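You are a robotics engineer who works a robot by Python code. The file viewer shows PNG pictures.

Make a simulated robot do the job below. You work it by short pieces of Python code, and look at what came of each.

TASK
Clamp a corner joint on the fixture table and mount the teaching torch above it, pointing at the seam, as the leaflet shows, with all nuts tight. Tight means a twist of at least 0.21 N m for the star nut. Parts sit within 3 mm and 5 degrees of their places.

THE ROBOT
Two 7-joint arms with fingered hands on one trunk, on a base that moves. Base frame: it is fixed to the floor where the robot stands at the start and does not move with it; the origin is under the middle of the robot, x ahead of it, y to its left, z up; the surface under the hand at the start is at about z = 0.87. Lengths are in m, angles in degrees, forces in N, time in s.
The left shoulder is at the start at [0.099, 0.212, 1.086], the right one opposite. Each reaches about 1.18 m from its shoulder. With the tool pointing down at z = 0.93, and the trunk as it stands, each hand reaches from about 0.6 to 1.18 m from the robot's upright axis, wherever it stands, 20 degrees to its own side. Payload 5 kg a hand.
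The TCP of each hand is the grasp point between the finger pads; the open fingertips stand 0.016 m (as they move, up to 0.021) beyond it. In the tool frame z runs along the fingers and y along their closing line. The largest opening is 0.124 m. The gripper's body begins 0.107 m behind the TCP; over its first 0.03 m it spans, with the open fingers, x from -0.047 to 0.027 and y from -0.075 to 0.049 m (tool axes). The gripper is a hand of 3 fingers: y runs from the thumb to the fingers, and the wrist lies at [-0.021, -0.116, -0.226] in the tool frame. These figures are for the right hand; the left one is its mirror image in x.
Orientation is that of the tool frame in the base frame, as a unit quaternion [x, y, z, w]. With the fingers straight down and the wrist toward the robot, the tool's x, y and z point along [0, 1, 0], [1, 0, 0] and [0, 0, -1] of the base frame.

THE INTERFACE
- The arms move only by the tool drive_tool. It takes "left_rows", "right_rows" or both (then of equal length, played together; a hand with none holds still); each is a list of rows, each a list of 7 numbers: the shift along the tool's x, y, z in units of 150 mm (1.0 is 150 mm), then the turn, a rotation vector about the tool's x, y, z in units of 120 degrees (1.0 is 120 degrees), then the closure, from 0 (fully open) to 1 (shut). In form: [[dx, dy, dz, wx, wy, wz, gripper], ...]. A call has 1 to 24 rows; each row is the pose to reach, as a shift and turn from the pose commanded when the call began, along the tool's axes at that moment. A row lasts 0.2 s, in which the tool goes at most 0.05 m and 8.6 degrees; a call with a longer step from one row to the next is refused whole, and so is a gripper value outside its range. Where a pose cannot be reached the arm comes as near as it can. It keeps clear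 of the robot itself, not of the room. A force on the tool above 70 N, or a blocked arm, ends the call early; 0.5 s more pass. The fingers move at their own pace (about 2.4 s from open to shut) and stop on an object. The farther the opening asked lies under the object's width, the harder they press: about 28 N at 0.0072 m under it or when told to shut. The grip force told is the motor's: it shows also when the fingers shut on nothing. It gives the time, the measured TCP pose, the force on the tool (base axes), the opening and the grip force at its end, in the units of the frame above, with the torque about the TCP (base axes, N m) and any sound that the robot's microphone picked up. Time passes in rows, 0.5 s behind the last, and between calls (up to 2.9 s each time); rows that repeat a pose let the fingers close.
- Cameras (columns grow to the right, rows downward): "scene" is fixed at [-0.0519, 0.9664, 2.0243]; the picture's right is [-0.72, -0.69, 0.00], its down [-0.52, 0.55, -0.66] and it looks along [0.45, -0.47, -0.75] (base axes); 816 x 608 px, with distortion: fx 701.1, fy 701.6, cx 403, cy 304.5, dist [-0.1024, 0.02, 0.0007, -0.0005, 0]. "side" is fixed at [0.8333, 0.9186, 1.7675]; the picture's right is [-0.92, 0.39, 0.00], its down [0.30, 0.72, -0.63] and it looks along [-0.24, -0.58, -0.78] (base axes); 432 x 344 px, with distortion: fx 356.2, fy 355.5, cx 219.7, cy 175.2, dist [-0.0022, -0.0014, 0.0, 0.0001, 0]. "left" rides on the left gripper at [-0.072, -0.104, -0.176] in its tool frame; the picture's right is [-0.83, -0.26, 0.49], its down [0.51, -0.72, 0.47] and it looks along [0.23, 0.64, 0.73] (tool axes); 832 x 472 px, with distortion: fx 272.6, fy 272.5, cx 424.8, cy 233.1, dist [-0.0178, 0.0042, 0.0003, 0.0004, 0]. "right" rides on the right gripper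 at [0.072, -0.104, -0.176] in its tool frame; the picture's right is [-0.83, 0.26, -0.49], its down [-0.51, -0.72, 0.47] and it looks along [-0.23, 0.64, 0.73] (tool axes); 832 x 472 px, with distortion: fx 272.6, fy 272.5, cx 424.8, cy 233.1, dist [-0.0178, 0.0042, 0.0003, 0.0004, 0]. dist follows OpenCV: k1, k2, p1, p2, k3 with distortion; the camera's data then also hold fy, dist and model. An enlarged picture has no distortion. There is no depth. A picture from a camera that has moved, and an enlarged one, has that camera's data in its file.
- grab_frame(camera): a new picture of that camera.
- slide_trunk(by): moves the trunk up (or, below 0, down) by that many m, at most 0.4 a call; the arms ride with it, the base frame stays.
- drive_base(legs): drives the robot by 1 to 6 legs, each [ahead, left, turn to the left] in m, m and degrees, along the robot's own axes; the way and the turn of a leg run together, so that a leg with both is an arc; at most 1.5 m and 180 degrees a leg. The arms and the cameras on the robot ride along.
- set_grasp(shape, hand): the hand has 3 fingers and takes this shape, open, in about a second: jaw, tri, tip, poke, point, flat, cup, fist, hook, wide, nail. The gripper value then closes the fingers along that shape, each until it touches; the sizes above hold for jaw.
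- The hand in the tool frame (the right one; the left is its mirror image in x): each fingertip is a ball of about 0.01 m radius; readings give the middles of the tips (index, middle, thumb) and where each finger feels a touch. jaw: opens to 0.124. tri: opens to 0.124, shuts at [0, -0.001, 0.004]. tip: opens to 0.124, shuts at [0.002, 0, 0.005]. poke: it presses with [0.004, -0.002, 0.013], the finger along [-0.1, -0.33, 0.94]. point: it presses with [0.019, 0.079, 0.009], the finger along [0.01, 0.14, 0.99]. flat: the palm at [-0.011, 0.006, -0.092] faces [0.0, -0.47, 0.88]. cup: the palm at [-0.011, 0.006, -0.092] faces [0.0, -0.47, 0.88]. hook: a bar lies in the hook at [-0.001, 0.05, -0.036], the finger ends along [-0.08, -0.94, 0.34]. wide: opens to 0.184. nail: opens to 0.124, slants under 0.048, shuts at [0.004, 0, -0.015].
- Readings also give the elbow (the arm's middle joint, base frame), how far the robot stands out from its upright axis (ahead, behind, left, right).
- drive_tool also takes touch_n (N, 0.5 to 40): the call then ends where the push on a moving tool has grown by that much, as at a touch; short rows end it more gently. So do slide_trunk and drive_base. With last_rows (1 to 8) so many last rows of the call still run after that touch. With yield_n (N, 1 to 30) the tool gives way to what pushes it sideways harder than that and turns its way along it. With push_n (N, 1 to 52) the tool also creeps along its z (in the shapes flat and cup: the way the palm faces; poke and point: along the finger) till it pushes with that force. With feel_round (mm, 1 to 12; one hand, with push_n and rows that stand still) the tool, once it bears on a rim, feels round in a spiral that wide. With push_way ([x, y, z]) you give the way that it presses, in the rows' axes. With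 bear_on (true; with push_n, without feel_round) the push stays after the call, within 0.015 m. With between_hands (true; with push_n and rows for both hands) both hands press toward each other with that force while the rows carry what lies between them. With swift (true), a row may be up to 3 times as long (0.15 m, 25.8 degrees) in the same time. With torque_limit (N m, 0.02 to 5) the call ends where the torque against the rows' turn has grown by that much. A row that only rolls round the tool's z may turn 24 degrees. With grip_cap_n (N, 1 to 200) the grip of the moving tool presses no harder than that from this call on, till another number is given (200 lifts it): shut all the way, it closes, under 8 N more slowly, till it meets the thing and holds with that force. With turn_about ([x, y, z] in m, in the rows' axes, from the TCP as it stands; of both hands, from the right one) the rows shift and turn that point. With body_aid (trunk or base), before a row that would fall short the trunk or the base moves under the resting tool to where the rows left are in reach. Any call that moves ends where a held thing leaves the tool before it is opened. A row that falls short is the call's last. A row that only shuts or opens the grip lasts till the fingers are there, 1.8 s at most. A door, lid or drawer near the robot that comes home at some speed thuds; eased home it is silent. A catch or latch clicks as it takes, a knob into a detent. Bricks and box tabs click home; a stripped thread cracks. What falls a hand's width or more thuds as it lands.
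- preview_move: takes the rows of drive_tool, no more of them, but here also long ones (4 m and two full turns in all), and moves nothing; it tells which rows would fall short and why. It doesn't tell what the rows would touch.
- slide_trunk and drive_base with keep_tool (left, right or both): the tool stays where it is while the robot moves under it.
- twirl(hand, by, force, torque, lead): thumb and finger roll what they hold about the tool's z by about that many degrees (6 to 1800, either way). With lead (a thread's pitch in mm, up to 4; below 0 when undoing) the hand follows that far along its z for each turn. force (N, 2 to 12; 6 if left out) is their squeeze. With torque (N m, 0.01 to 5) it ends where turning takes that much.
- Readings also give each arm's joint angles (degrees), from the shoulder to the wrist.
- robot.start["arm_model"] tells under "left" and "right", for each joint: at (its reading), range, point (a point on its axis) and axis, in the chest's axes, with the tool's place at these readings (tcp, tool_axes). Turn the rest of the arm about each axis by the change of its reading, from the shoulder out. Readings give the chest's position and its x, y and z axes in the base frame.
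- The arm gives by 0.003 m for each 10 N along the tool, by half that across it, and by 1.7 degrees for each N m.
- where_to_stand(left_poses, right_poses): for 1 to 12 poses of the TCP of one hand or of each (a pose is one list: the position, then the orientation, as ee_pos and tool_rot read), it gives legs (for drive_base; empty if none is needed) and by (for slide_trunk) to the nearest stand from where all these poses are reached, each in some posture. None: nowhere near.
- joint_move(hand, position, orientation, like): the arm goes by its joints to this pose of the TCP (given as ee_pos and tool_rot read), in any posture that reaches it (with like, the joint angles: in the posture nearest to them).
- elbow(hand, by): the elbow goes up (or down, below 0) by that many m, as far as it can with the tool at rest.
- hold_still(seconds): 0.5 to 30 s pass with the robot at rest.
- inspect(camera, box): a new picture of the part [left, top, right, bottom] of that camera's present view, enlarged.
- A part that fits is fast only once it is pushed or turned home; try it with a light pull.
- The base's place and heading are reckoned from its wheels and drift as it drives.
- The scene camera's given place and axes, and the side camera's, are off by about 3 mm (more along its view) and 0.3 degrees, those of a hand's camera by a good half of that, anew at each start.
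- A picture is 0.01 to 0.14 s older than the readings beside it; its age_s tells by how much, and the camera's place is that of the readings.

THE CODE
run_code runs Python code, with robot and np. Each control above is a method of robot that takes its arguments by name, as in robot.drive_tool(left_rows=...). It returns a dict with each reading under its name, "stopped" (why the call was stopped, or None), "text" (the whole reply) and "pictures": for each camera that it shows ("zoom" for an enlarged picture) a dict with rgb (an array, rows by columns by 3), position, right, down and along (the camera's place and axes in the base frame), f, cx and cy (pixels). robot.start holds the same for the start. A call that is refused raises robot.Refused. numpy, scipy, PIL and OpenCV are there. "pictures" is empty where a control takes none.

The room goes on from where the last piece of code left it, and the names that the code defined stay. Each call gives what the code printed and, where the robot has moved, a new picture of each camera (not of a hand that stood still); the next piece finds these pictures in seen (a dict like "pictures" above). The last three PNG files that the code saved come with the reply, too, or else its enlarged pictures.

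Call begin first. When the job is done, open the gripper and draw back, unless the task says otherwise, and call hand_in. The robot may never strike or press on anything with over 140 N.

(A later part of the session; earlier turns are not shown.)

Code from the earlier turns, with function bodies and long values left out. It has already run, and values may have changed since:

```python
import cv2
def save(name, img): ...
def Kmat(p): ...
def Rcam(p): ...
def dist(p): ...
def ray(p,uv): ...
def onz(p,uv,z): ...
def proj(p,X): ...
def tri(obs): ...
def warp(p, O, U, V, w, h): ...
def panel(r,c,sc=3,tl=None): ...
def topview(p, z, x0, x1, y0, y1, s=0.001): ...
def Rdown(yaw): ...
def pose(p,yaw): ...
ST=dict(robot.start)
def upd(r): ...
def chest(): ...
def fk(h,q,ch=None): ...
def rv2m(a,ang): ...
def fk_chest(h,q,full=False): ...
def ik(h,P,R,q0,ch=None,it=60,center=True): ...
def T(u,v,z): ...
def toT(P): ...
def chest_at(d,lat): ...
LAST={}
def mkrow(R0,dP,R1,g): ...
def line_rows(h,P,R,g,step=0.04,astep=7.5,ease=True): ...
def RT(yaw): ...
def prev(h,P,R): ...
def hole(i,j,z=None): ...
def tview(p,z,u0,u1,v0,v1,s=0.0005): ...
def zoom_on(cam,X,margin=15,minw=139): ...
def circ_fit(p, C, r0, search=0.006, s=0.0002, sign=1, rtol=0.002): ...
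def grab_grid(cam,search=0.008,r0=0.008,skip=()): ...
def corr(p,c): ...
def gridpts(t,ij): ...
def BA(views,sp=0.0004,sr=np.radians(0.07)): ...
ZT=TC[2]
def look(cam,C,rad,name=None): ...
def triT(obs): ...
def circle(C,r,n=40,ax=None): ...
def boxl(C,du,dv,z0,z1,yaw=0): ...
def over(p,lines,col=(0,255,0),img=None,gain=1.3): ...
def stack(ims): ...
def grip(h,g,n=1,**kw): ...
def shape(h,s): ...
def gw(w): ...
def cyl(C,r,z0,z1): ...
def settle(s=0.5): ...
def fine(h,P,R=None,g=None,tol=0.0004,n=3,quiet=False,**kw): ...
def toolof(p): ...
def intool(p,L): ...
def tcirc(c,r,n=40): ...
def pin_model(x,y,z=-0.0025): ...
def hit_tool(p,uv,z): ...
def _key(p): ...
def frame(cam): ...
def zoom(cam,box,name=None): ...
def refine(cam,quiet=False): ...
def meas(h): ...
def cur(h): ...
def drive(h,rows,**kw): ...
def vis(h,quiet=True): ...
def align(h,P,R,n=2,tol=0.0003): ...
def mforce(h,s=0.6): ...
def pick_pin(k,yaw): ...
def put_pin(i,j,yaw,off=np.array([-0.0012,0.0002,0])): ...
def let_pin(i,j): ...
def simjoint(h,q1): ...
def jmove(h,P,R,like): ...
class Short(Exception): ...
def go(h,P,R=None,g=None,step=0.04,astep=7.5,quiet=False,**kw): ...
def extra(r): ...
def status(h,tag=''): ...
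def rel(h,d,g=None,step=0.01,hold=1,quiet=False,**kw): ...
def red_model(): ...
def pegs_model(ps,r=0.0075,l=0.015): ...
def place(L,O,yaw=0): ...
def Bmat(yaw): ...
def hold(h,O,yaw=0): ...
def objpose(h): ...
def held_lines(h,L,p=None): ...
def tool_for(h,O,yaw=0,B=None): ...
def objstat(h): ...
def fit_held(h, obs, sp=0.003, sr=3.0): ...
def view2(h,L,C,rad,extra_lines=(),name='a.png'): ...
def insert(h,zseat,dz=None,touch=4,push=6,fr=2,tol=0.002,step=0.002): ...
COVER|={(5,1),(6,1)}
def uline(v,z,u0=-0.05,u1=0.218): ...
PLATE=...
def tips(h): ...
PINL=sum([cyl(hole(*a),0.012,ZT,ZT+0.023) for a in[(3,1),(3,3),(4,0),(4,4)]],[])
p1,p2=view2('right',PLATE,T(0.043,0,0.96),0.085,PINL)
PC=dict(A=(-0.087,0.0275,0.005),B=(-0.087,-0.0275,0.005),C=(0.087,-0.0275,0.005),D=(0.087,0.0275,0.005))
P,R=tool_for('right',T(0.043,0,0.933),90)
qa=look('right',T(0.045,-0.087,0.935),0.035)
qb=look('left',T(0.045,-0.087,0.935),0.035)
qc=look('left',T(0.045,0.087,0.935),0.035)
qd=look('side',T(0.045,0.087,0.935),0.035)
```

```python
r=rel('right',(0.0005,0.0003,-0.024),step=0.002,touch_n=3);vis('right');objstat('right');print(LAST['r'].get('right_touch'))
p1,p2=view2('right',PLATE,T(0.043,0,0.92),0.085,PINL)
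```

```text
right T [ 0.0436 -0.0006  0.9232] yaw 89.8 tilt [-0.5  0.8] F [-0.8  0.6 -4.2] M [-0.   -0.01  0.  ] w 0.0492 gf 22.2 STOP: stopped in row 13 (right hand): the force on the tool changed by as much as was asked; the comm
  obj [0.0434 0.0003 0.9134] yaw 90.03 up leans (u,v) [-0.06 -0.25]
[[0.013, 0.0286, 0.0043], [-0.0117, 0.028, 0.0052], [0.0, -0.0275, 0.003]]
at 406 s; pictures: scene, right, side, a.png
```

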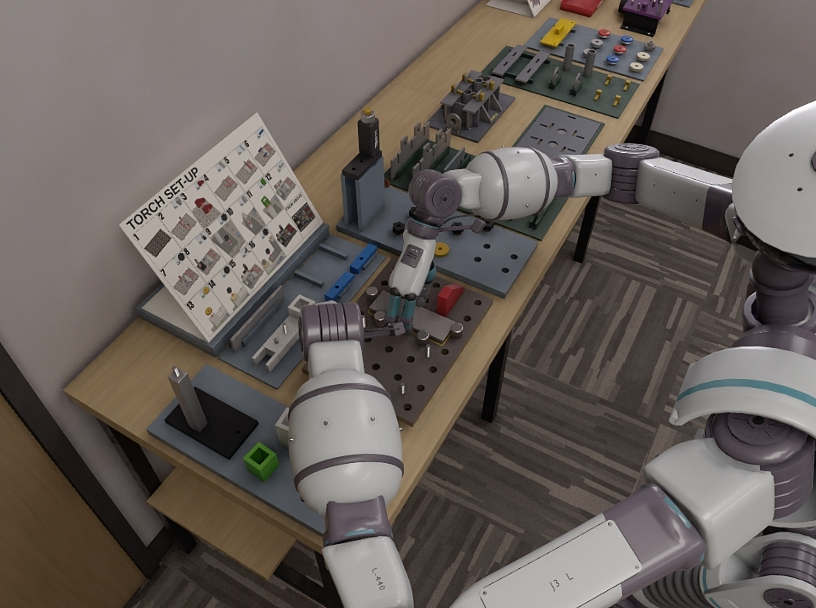

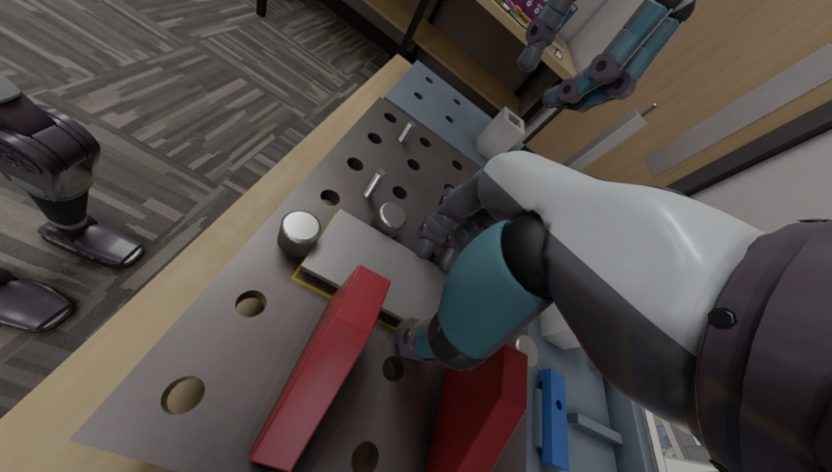

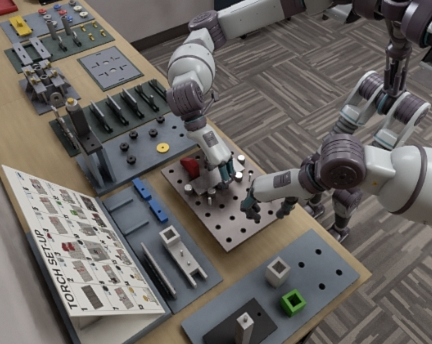

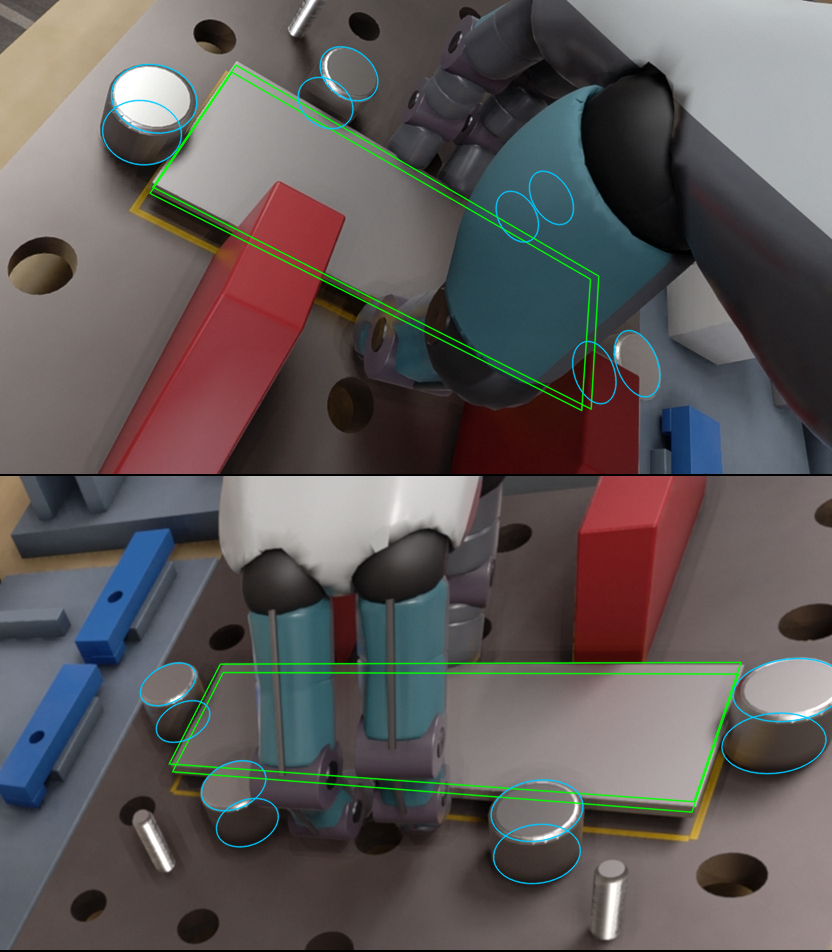

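```python
rel('right',(-0.002,0,0.0005),step=0.001,touch_n=3)
for c in(10,5,3):
    grip('right',1.0,4,grip_cap_n=c);status('right');print(LAST['r'].get('right_touch'))
grip('right',gw(0.062),3);status('right');extra(LAST['r'])
p1,p2=view2('right',[],T(0.043,0,0.92),0.085,place(PLATE,T(0.0405,0,ZT),90))
```

```text
right T [0.0409 0.0004 0.9232] yaw 89.8 tilt [-0.5  0.8] F [-0.4 -0.2 -3.4] M [ 0.04 -0.02  0.  ] w 0.0492 gf 21.9 
 right T [0.0409 0.0004 0.9232] yaw 89.8 tilt [-0.5  0.8] F [-0.6  0.7 -4.1] M [-0.   -0.02  0.03] w 0.0494 gf 10.4 
[[0.013, 0.029, 0.0063], [-0.0133, 0.0279, 0.0043], [0.0002, -0.028, 0.0039]]
 right T [0.0409 0.0004 0.9232] yaw 89.8 tilt [-0.5  0.8] F [ 0.  -0.2 -4.4] M [0.01 0.01 0.04] w 0.0506 gf 4.8 
[[0.0128, 0.0285, 0.0051], [-0.0125, 0.0274, 0.0051], [0.0006, -0.0287, 0.0035]]
 right T [0.0416 0.0001 0.9255] yaw 89.8 tilt [-0.5  0.8] F [ 0.3 -0.4  1.9] M [-0.02 -0.04  0.01] w 0.0435 gf 4.3 STOP: stopped in row 2 (right hand): the held thing left the tool; the commanded pose is now the meas
[None, None, [0.0006, -0.0289, 0.0117]]
 right T [0.0416 0.0001 0.9255] yaw 89.8 tilt [-0.5  0.8] F [ 0.4  0.8 -0.3] M [ 0.01 -0.02  0.03] w 0.0614 gf 0.1
at 412 s; pictures: scene, right, side, a.png
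```

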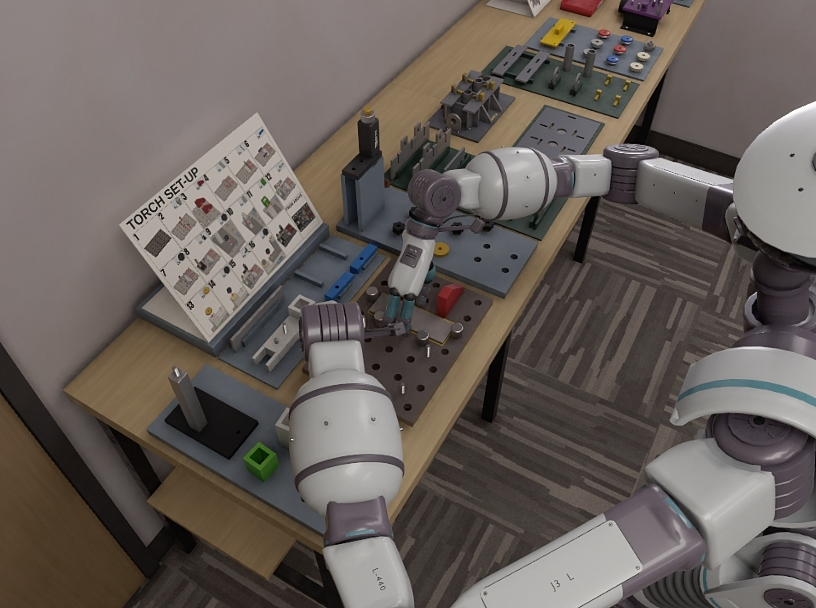

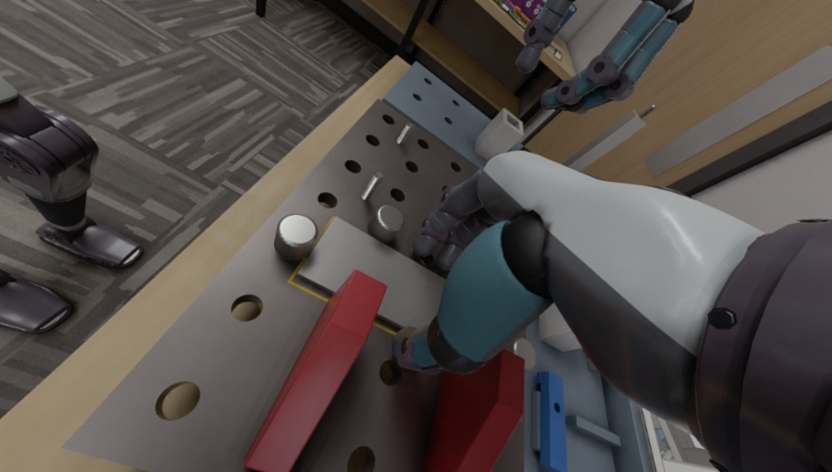

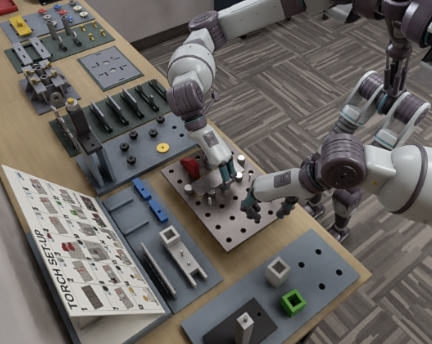

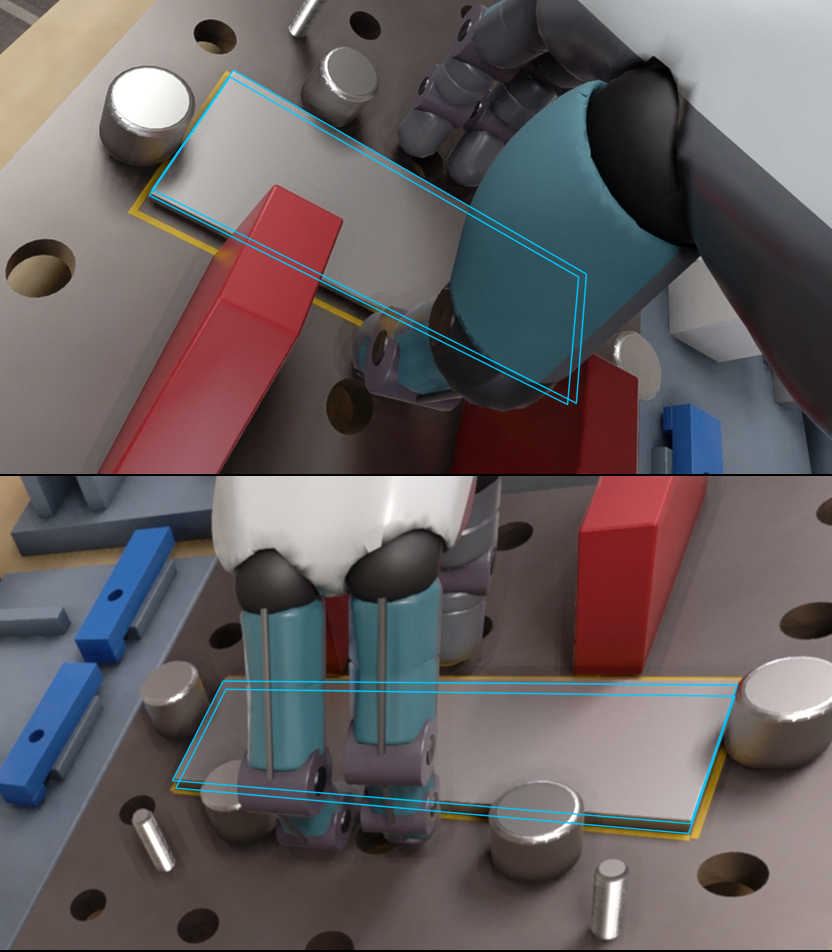

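```python
rel('right',(0,0,0.1),step=0.015,grip_cap_n=20)
COVER|={(4,1),(4,2),(4,3)}
go('right',T(0.16,0.0,1.03),10)
go('left',T(-0.13,0.02,1.03),-20)
vis('right',False);vis('left',False)
p1=look('right',T(0.045,0,0.91),0.085);p2=look('left',T(0.045,0,0.91),0.085)
def grid_top(p,z,u0,u1,v0,v1,s=0.0002,gain=1.4,step=0.01):
    im=np.ascontiguousarray(np.clip(tview(p,z,u0,u1,v0,v1,s)*gain,0,255).astype(np.uint8))
    for u in np.arange(np.ceil(u0/step)*step,u1,step):
        x=int(round((u-u0)/s));cv2.line(im,(x,0),(x,8),(255,255,0),1);cv2.putText(im,'%d'%round(u*1000),(x-10,22),0,0.35,(255,255,0))
    for v in np.arange(np.ceil(v0/step)*step,v1,step):
        y=int(round((v1-v)/s));cv2.line(im,(0,y),(8,y),(255,255,0),1);cv2.putText(im,'%d'%round(v*1000),(10,y+4),0,0.35,(255,255,0))
    return im
save('a.png',np.hstack([grid_top(p,ZT+0.005,-0.01,0.1,-0.1,0.1) for p in(p1,p2)]))
```

```text
right T [0.0405 0.0012 1.0244] yaw 89.8 tilt [-0.6  0.8] F [-0.1 -0.3 -0.7] M [0.03 0.   0.  ] w 0.0614 gf 0.0 
 right T [ 0.1604 -0.0001  1.0306] yaw 10.0 tilt [0.  0.1] F [0.4 0.1 0. ] M [0.01 0.02 0.  ] w 0.0614 gf 0.1 
 left T [-0.1303  0.0201  1.0301] yaw -20.0 tilt [-0.   0.1] F [0.3 0.2 0.2] M [-0.    0.02 -0.03] w 0.0351 gf 0.1 
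refine right 18 rms 0.37 tcp vis [ 0.1607 -0.0002  1.0319] cam-read [0.1604 0.0003 1.0308] read [ 0.1604 -0.0001  1.0306]
refine left 20 rms 0.82 tcp vis [-0.1311  0.0203  1.03  ] cam-read [-0.1309  0.0202  1.0293] read [-0.1303  0.0201  1.0301]
at 418 s; pictures: scene, right, left, side, a.png
```

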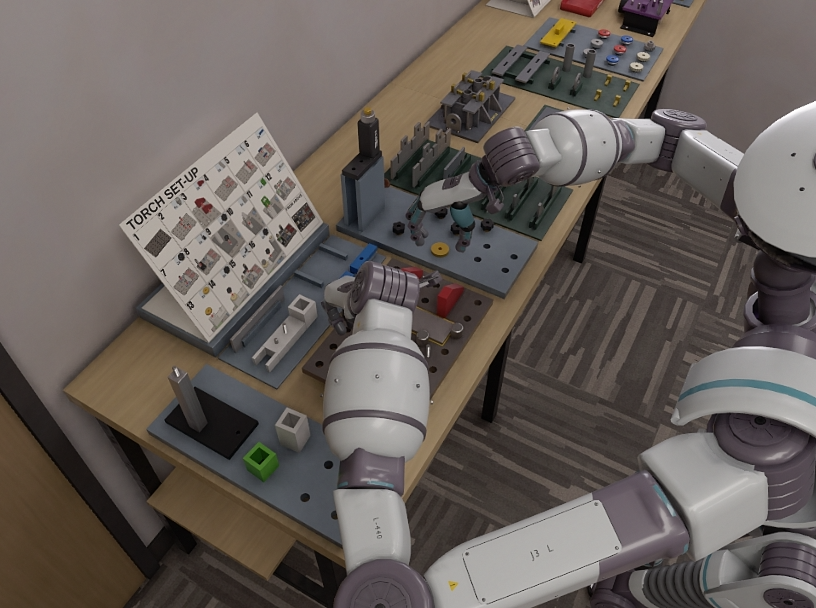

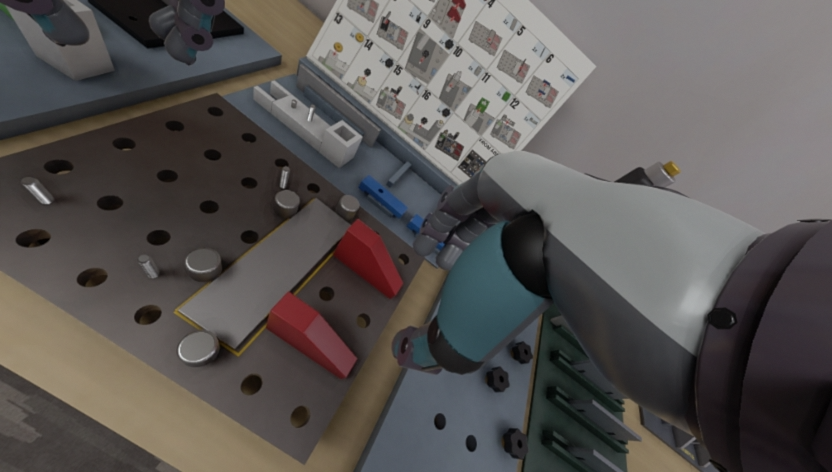

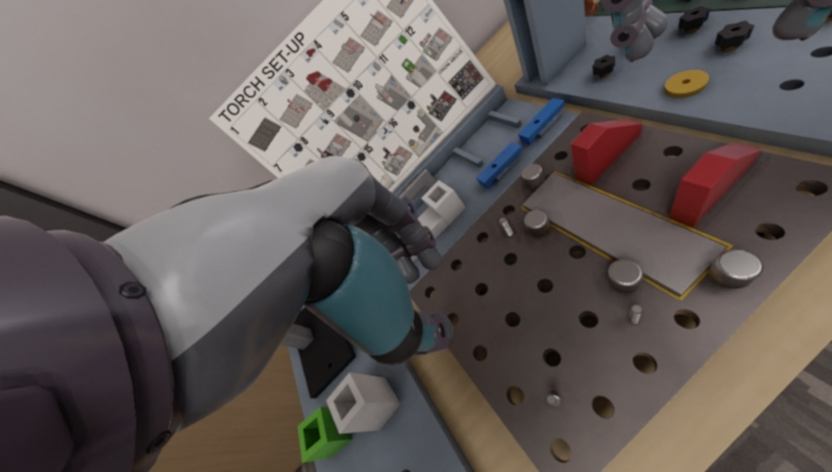

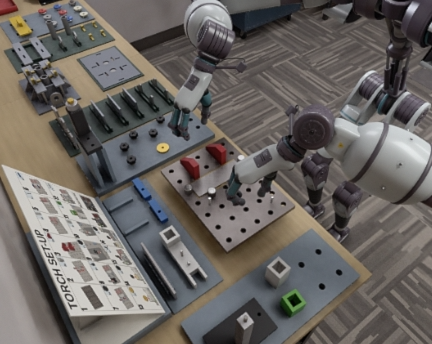

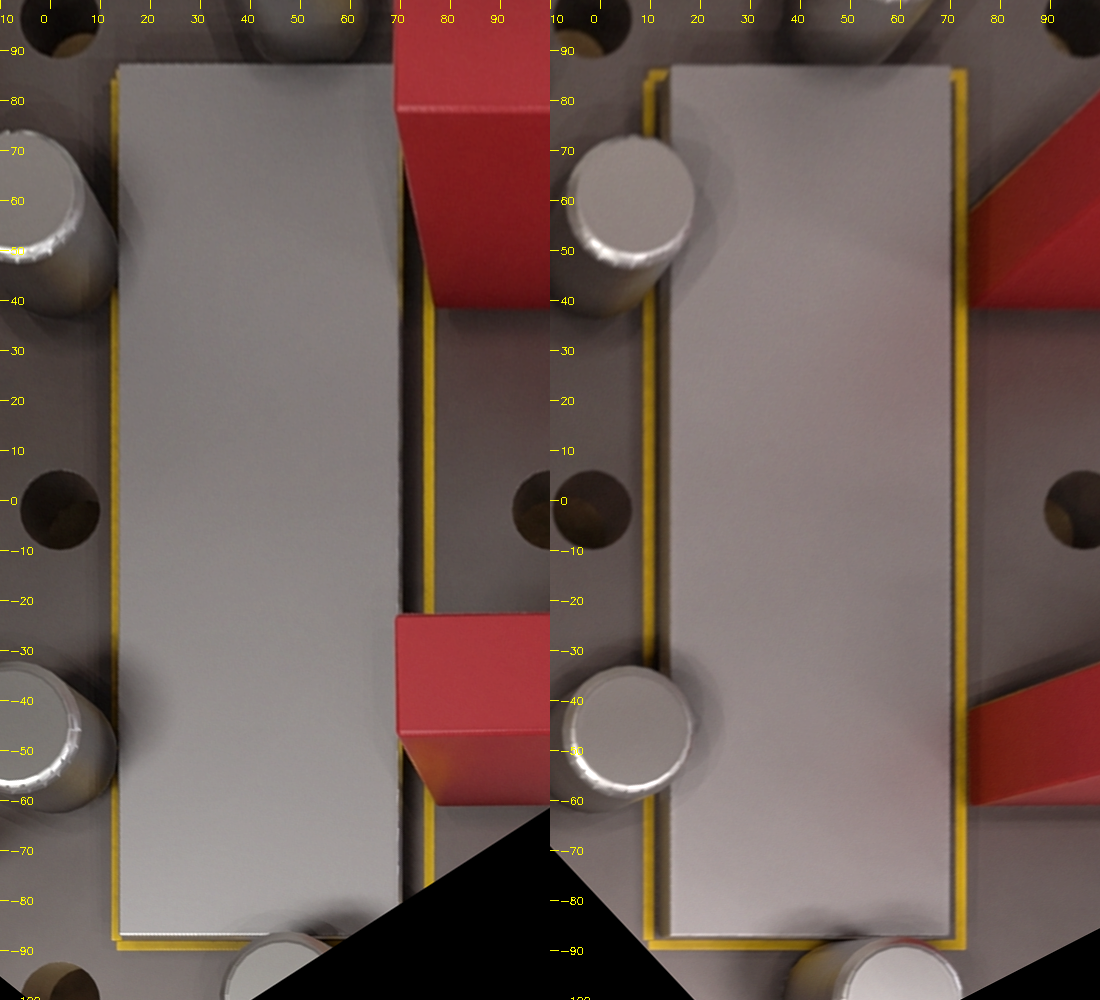

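```python
go('left',T(-0.2,0.02,1.03),-40,quiet=True)
go('right',T(0.04,0,1.01),90,g=gw(0.07))
align('right',T(0.0385,0,0.945),90)
print([toT(t) for t in tips('right')])
r=rel('right',(0,0,-0.0205),step=0.002,touch_n=3);print(LAST['r'].get('right_touch'))
r=rel('right',(-0.012,0,0),step=0.001,touch_n=5);print(LAST['r'].get('right_touch'))
vis('right');status('right')
p1,p2=view2('right',[],T(0.043,0,0.92),0.085,place(boxl(np.zeros(3),0,0,0,0),T(0,0,0))[:0]+boxl(T(0.04,0,0),0.056,0.174,ZT,ZT+0.005))
```

```text
right T [ 0.0398 -0.0005  1.0088] yaw 90.0 tilt [-0. -0.] F [0.1 0.5 0.5] M [0.03 0.02 0.  ] w 0.0684 gf 0.1 
aligned right T [ 0.0384 -0.0004  0.9458] yaw 89.9 tilt [-0.  0.] F [-1.2 -0.5  0.8] M [-0.03 -0.01 -0.02] w 0.0684 gf 0.1 
[array([-0.0048, -0.0128,  0.9408]), array([-0.0055,  0.0116,  0.9404]), array([ 0.0842, -0.0004,  0.9414])]
 right T [ 0.0385 -0.0004  0.9252] yaw 89.9 tilt [-0.  0.] F [ 0.3 -0.4  1.5] M [ 0.01 -0.01 -0.03] w 0.0684 gf 0.0 
None
 right T [ 0.0265 -0.0004  0.9252] yaw 89.9 tilt [-0.  0.] F [ 0.8 -0.3  0.8] M [ 0.04 -0.04 -0.03] w 0.0685 gf 0.1 
[None, None, [0.0, -0.0416, 0.0127]]
 right T [ 0.0269 -0.0006  0.9252] yaw 89.5 tilt [ 0. -0.] F [ 0.8 -0.3  0.8] M [ 0.04 -0.04 -0.03] w 0.0685 gf 0.1
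at 430 s; pictures: scene, right, left, side, a.png
```

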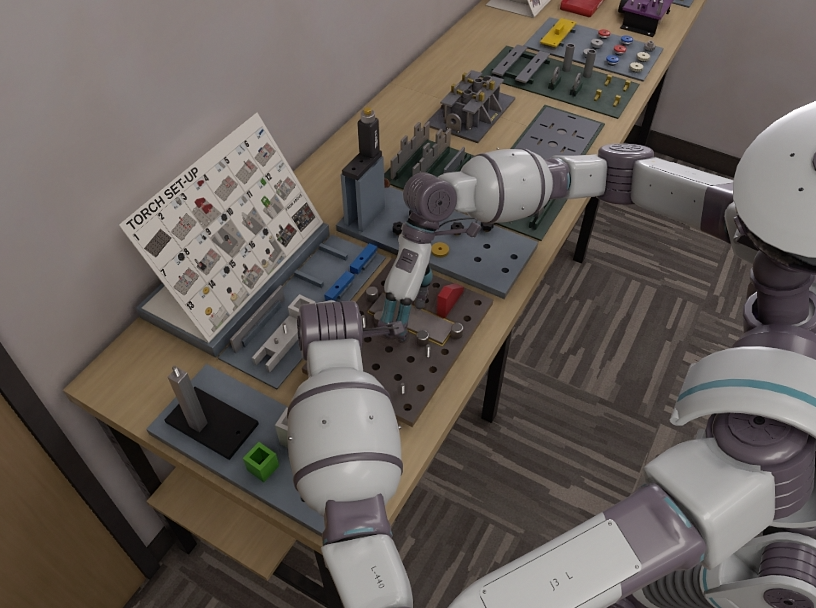

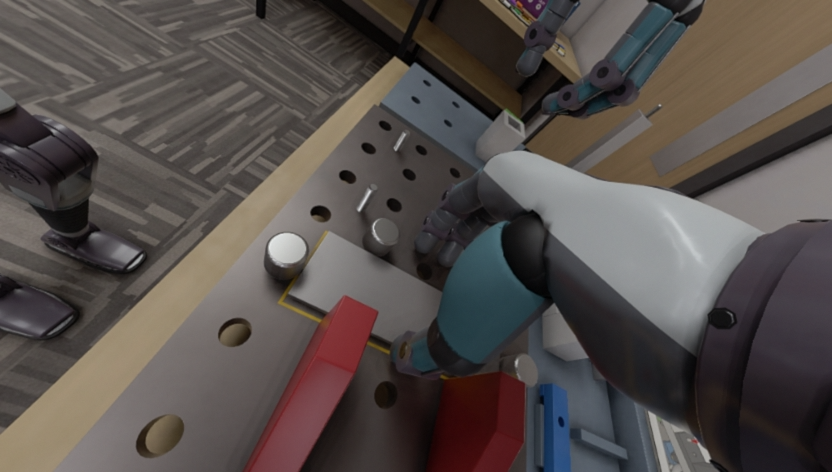

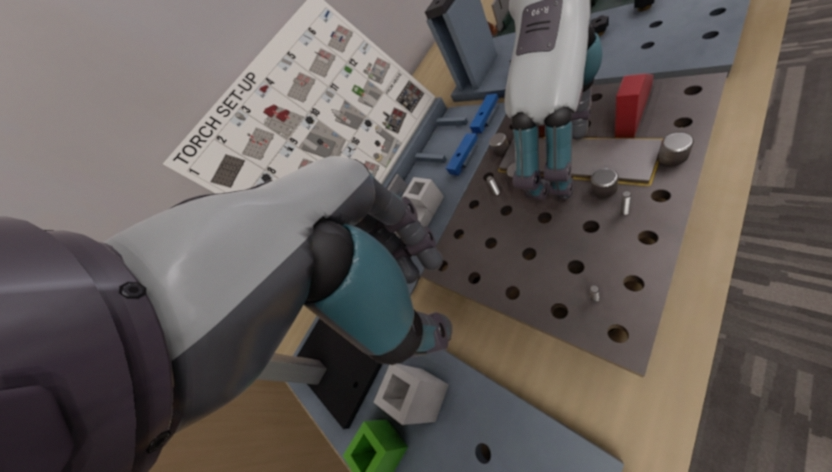

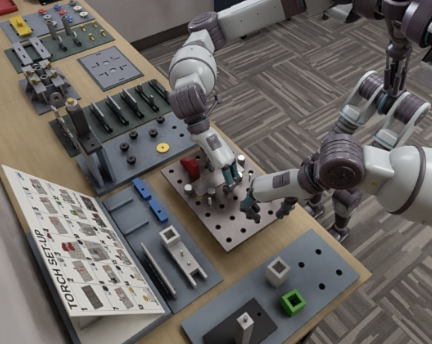

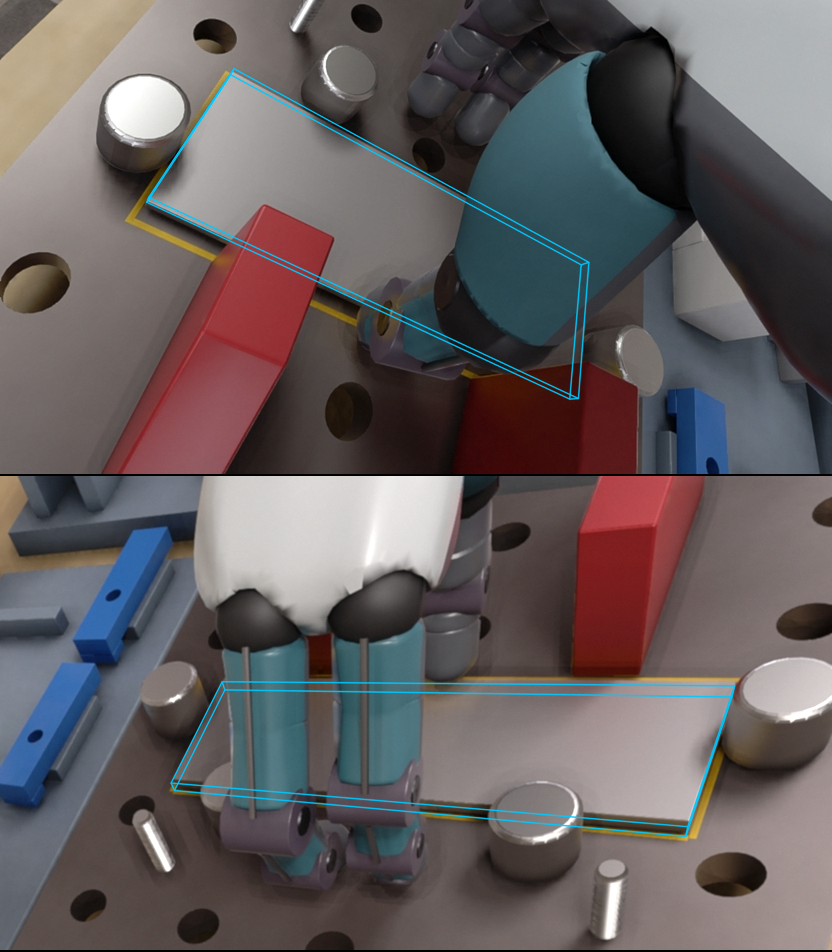

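```python
r=rel('right',(0,0,-0.0022),step=0.001);print(LAST['r'].get('right_touch'))
r=rel('right',(-0.004,0,0),step=0.0007,touch_n=7);print(LAST['r'].get('right_touch'))
rel('right',(0.001,0,0.012),step=0.004,quiet=True);rel('right',(0,0,0.09),step=0.02,quiet=True)
go('right',T(0.13,0.0,1.03),10)
vis('right',False);vis('left',False)
p1=look('right',T(0.045,0,0.91),0.095);p2=look('left',T(0.045,0,0.91),0.085)
save('a.png',np.hstack([grid_top(p,ZT+0.005,-0.01,0.1,-0.1,0.1) for p in(p1,p2)]))
```

```text
right T [ 0.0269 -0.0006  0.923 ] yaw 89.5 tilt [ 0. -0.] F [1.1 0.7 3.1] M [-0.01 -0.11  0.01] w 0.0686 gf 0.1 
[None, None, [0.0, -0.0425, 0.0118]]
 right T [ 0.023  -0.0006  0.9231] yaw 89.5 tilt [ 0. -0.] F [ 2.6 -0.4  2.2] M [-0.01 -0.17  0.03] w 0.0700 gf 0.1 
[None, None, [-0.0003, -0.0434, 0.0112]]
 right T [ 0.1301 -0.0002  1.0299] yaw 9.9 tilt [-0.   0.2] F [-1.4 -0.1 -0.4] M [ 0.02 -0.01 -0.02] w 0.0688 gf 0.1 
refine right 20 rms 0.37 tcp vis [0.1308 0.0002 1.0309] cam-read [ 0.1303 -0.0002  1.0308] read [ 0.1301 -0.0002  1.0299]
refine left 20 rms 0.30 tcp vis [-0.1986  0.0196  1.0302] cam-read [-0.1978  0.0202  1.03  ] read [-0.1988  0.0201  1.0304]
at 438 s; pictures: scene, right, side, a.png
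```

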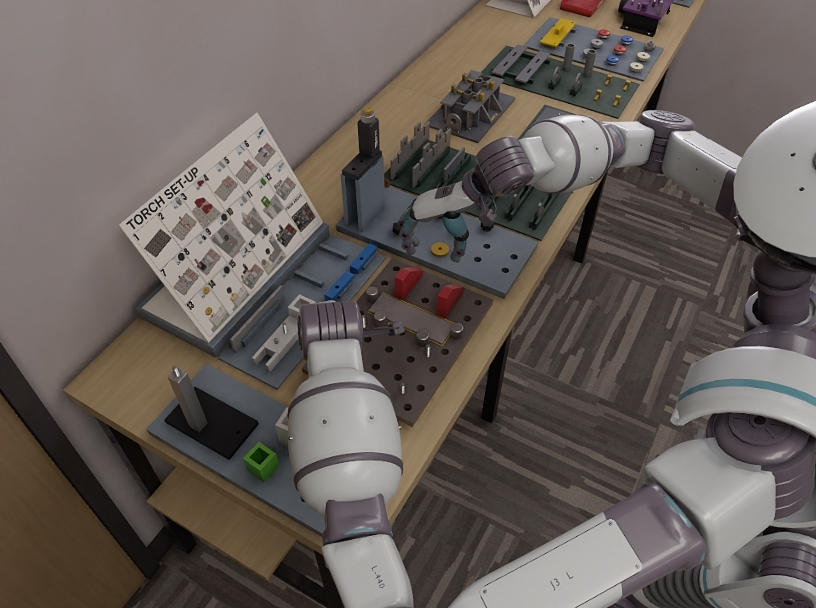

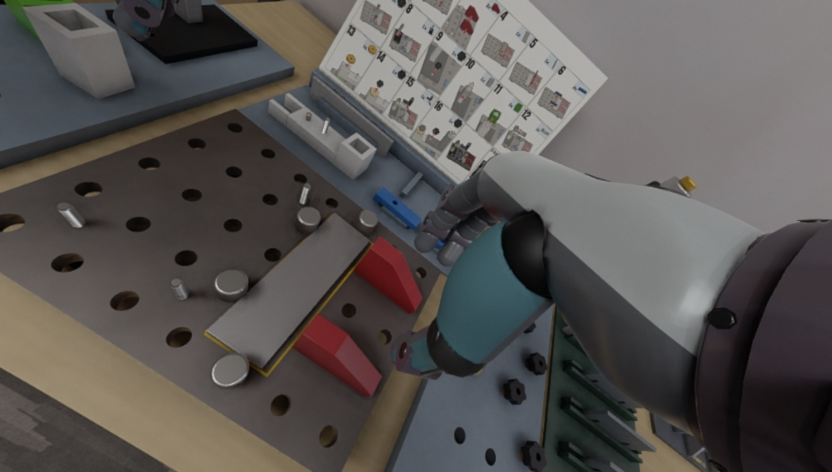

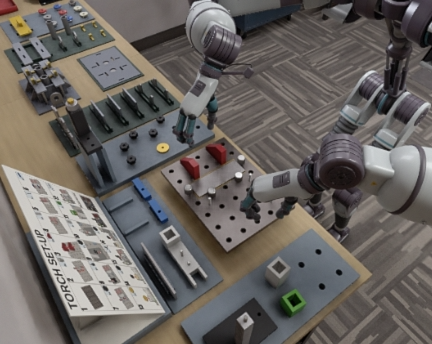

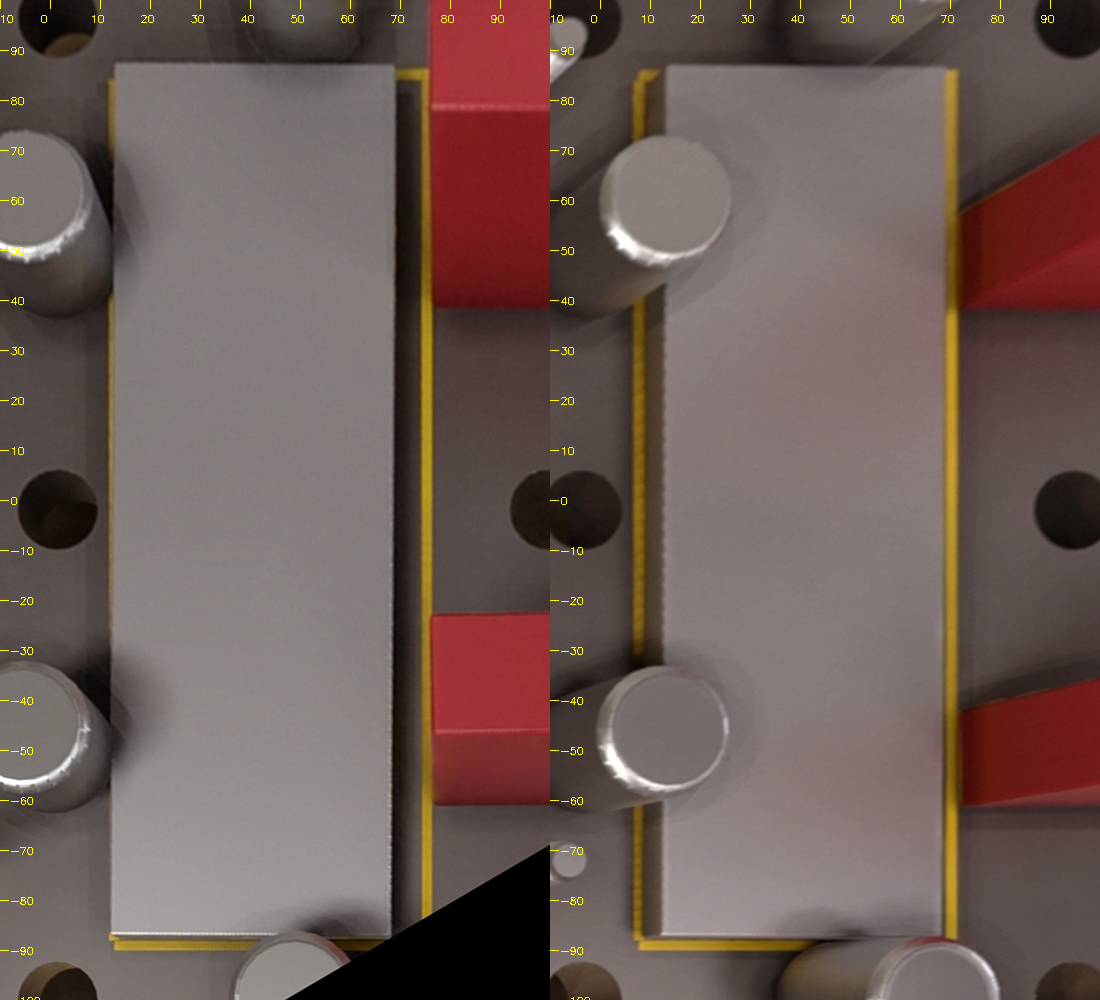

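```python
go('right',T(0.17,0.05,1.04),30,quiet=True)
go('left',T(-0.1,0.2,1.02),0,g=gw(0.016))
vis('left',False)
go('left',T(-0.1,0.285,0.95),0);print(ST['left_joint angles'],toT(ST['left_elbow']),ST['left_fingertips'])
vis('left',False);vis('right',False)
UP=[np.array(l) for l in[[(-0.087,y,0),(0.087,y,0),(0.087,y,0.044),(-0.087,y,0.044),(-0.087,y,0)] for y in(-0.0025,0.0025)]]+[np.array([(x,-0.0025,z),(x,0.0025,z)]) for x in(-0.087,0.087) for z in(0,0.044)]
L=place(UP,T(-0.1,0.2953,0.854))
p1=look('left',T(-0.06,0.295,0.89),0.05);p2=look('right',T(-0.09,0.295,0.90),0.06);p3=look('scene',T(-0.14,0.295,0.90),0.05)
save('a.png',stack([over(p,L) for p in(p1,p2,p3)]))
```

```text
left T [-0.1005  0.2004  1.0206] yaw 0.1 tilt [0.  0.1] F [ 0.  -1.1 -0.7] M [ 0.02  0.04 -0.01] w 0.0165 gf 0.1 
refine left 3 rms 0.34 tcp vis [-0.1019  0.2014  1.0215] cam-read [-0.1029  0.2011  1.0211] read [-0.1005  0.2004  1.0206]
 left T [-0.0993  0.285   0.9501] yaw 0.0 tilt [0. 0.] F [-0.2 -0.5 -0.3] M [0.02 0.   0.02] w 0.0165 gf 0.1 
[94.8, 24.1, -71.4, 67.4, 45.4, -65.9, 45.0] [-0.3799 -0.1912  1.1589] [[-0.0124, 0.0166, 0.0047], [0.0123, 0.019, 0.0051], [-0.0005, -0.0186, 0.0028]]
refine: no holes
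refine right 23 rms 0.46 tcp vis [0.1693 0.0506 1.0405] cam-read [0.1689 0.0508 1.04  ] read [0.1701 0.0507 1.0395]
at 443 s; pictures: scene, right, left, side, a.png
```

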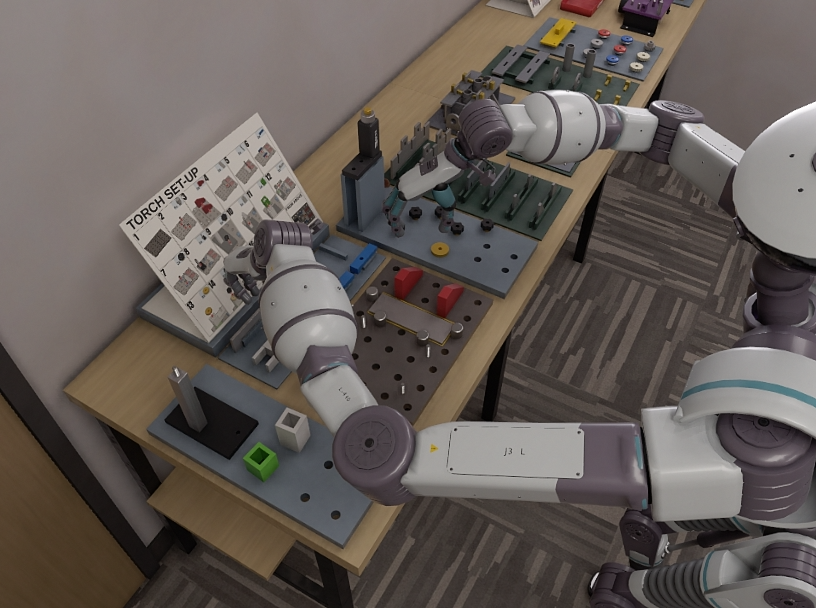

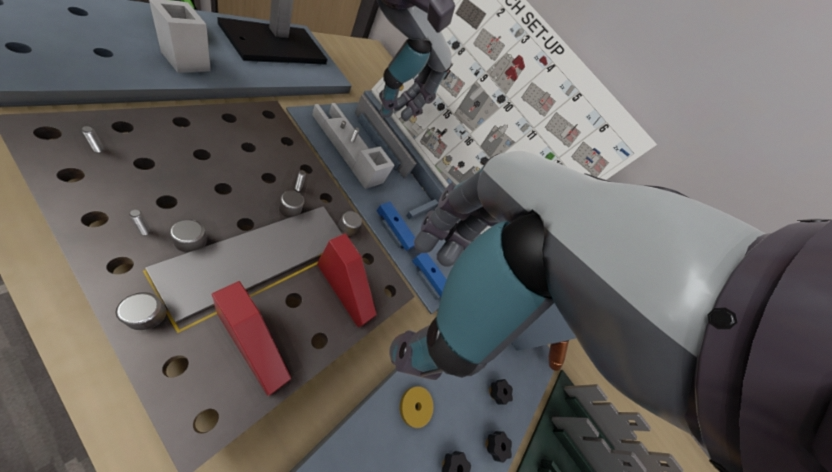

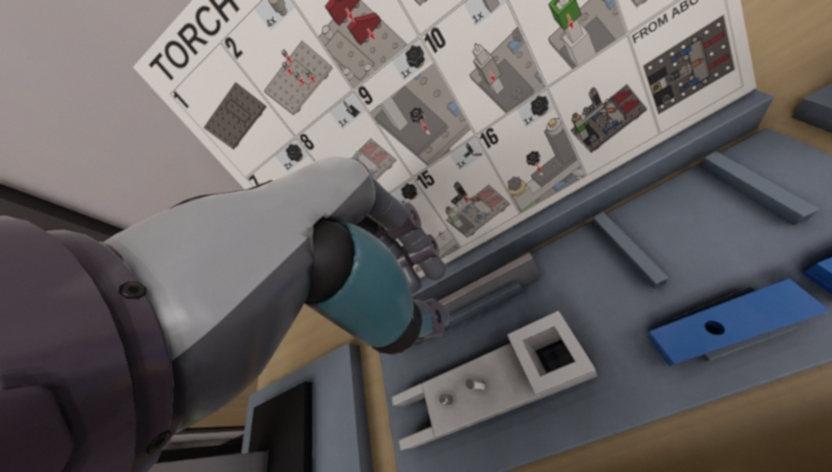

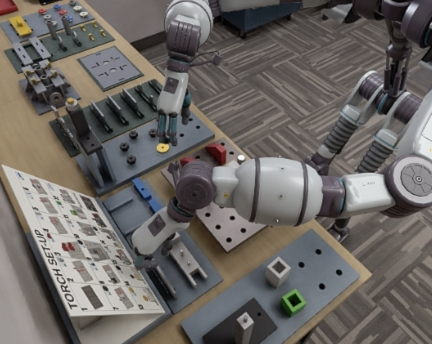

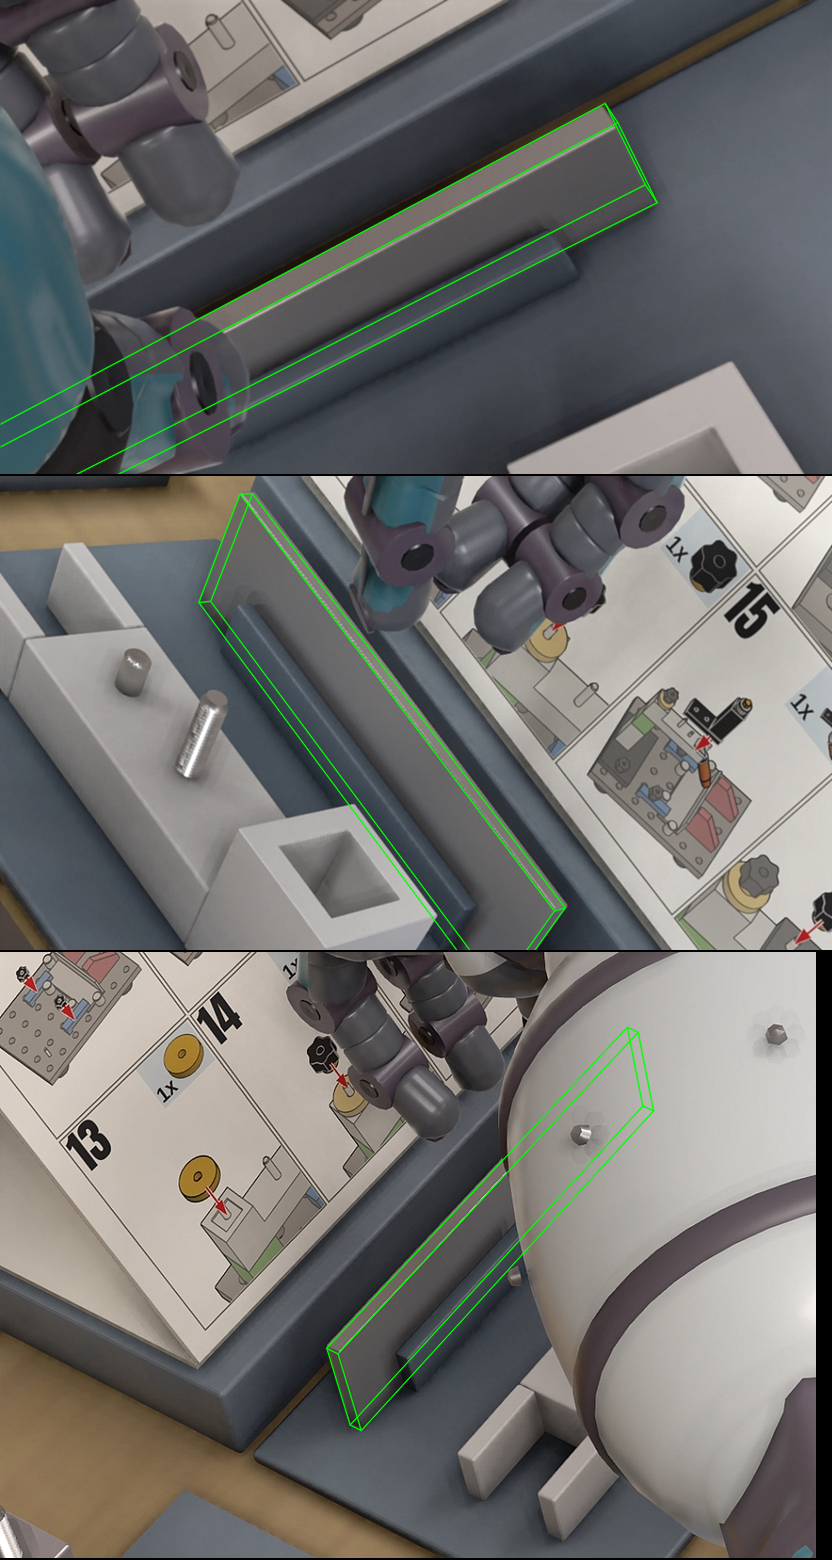

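```python
print('leaflet corner',toT(onz(p3,[(198,410)],0.887)))
go('left',T(-0.1,0.294,0.925),0,step=0.01)
r=rel('left',(0,0,-0.031),step=0.002,touch_n=3)
print([toT(t) for t in tips('left')],LAST['r'].get('left_touch'))
p1=look('left',T(-0.08,0.295,0.89),0.04);p2=look('right',T(-0.1,0.3,0.90),0.04)
save('a.png',stack([over(p,L) for p in(p1,p2)]))
```

```text
leaflet corner [[-0.2084  0.34    0.887 ]]
 left T [-0.0998  0.294   0.9249] yaw 0.0 tilt [0. 0.] F [-0.5  0.3 -0.2] M [-0.   -0.02  0.  ] w 0.0165 gf 0.1 
 left T [-0.0998  0.294   0.8938] yaw 0.0 tilt [0. 0.] F [-0.4 -0.6  0. ] M [ 0.03 -0.01 -0.03] w 0.0165 gf 0.0 
[array([-0.0874,  0.3106,  0.8891]), array([-0.1121,  0.313 ,  0.8887]), array([-0.0993,  0.2754,  0.891 ])] [None, [0.0124, 0.0321, 0.0068], None]
at 448 s; pictures: scene, left, side, a.png
```

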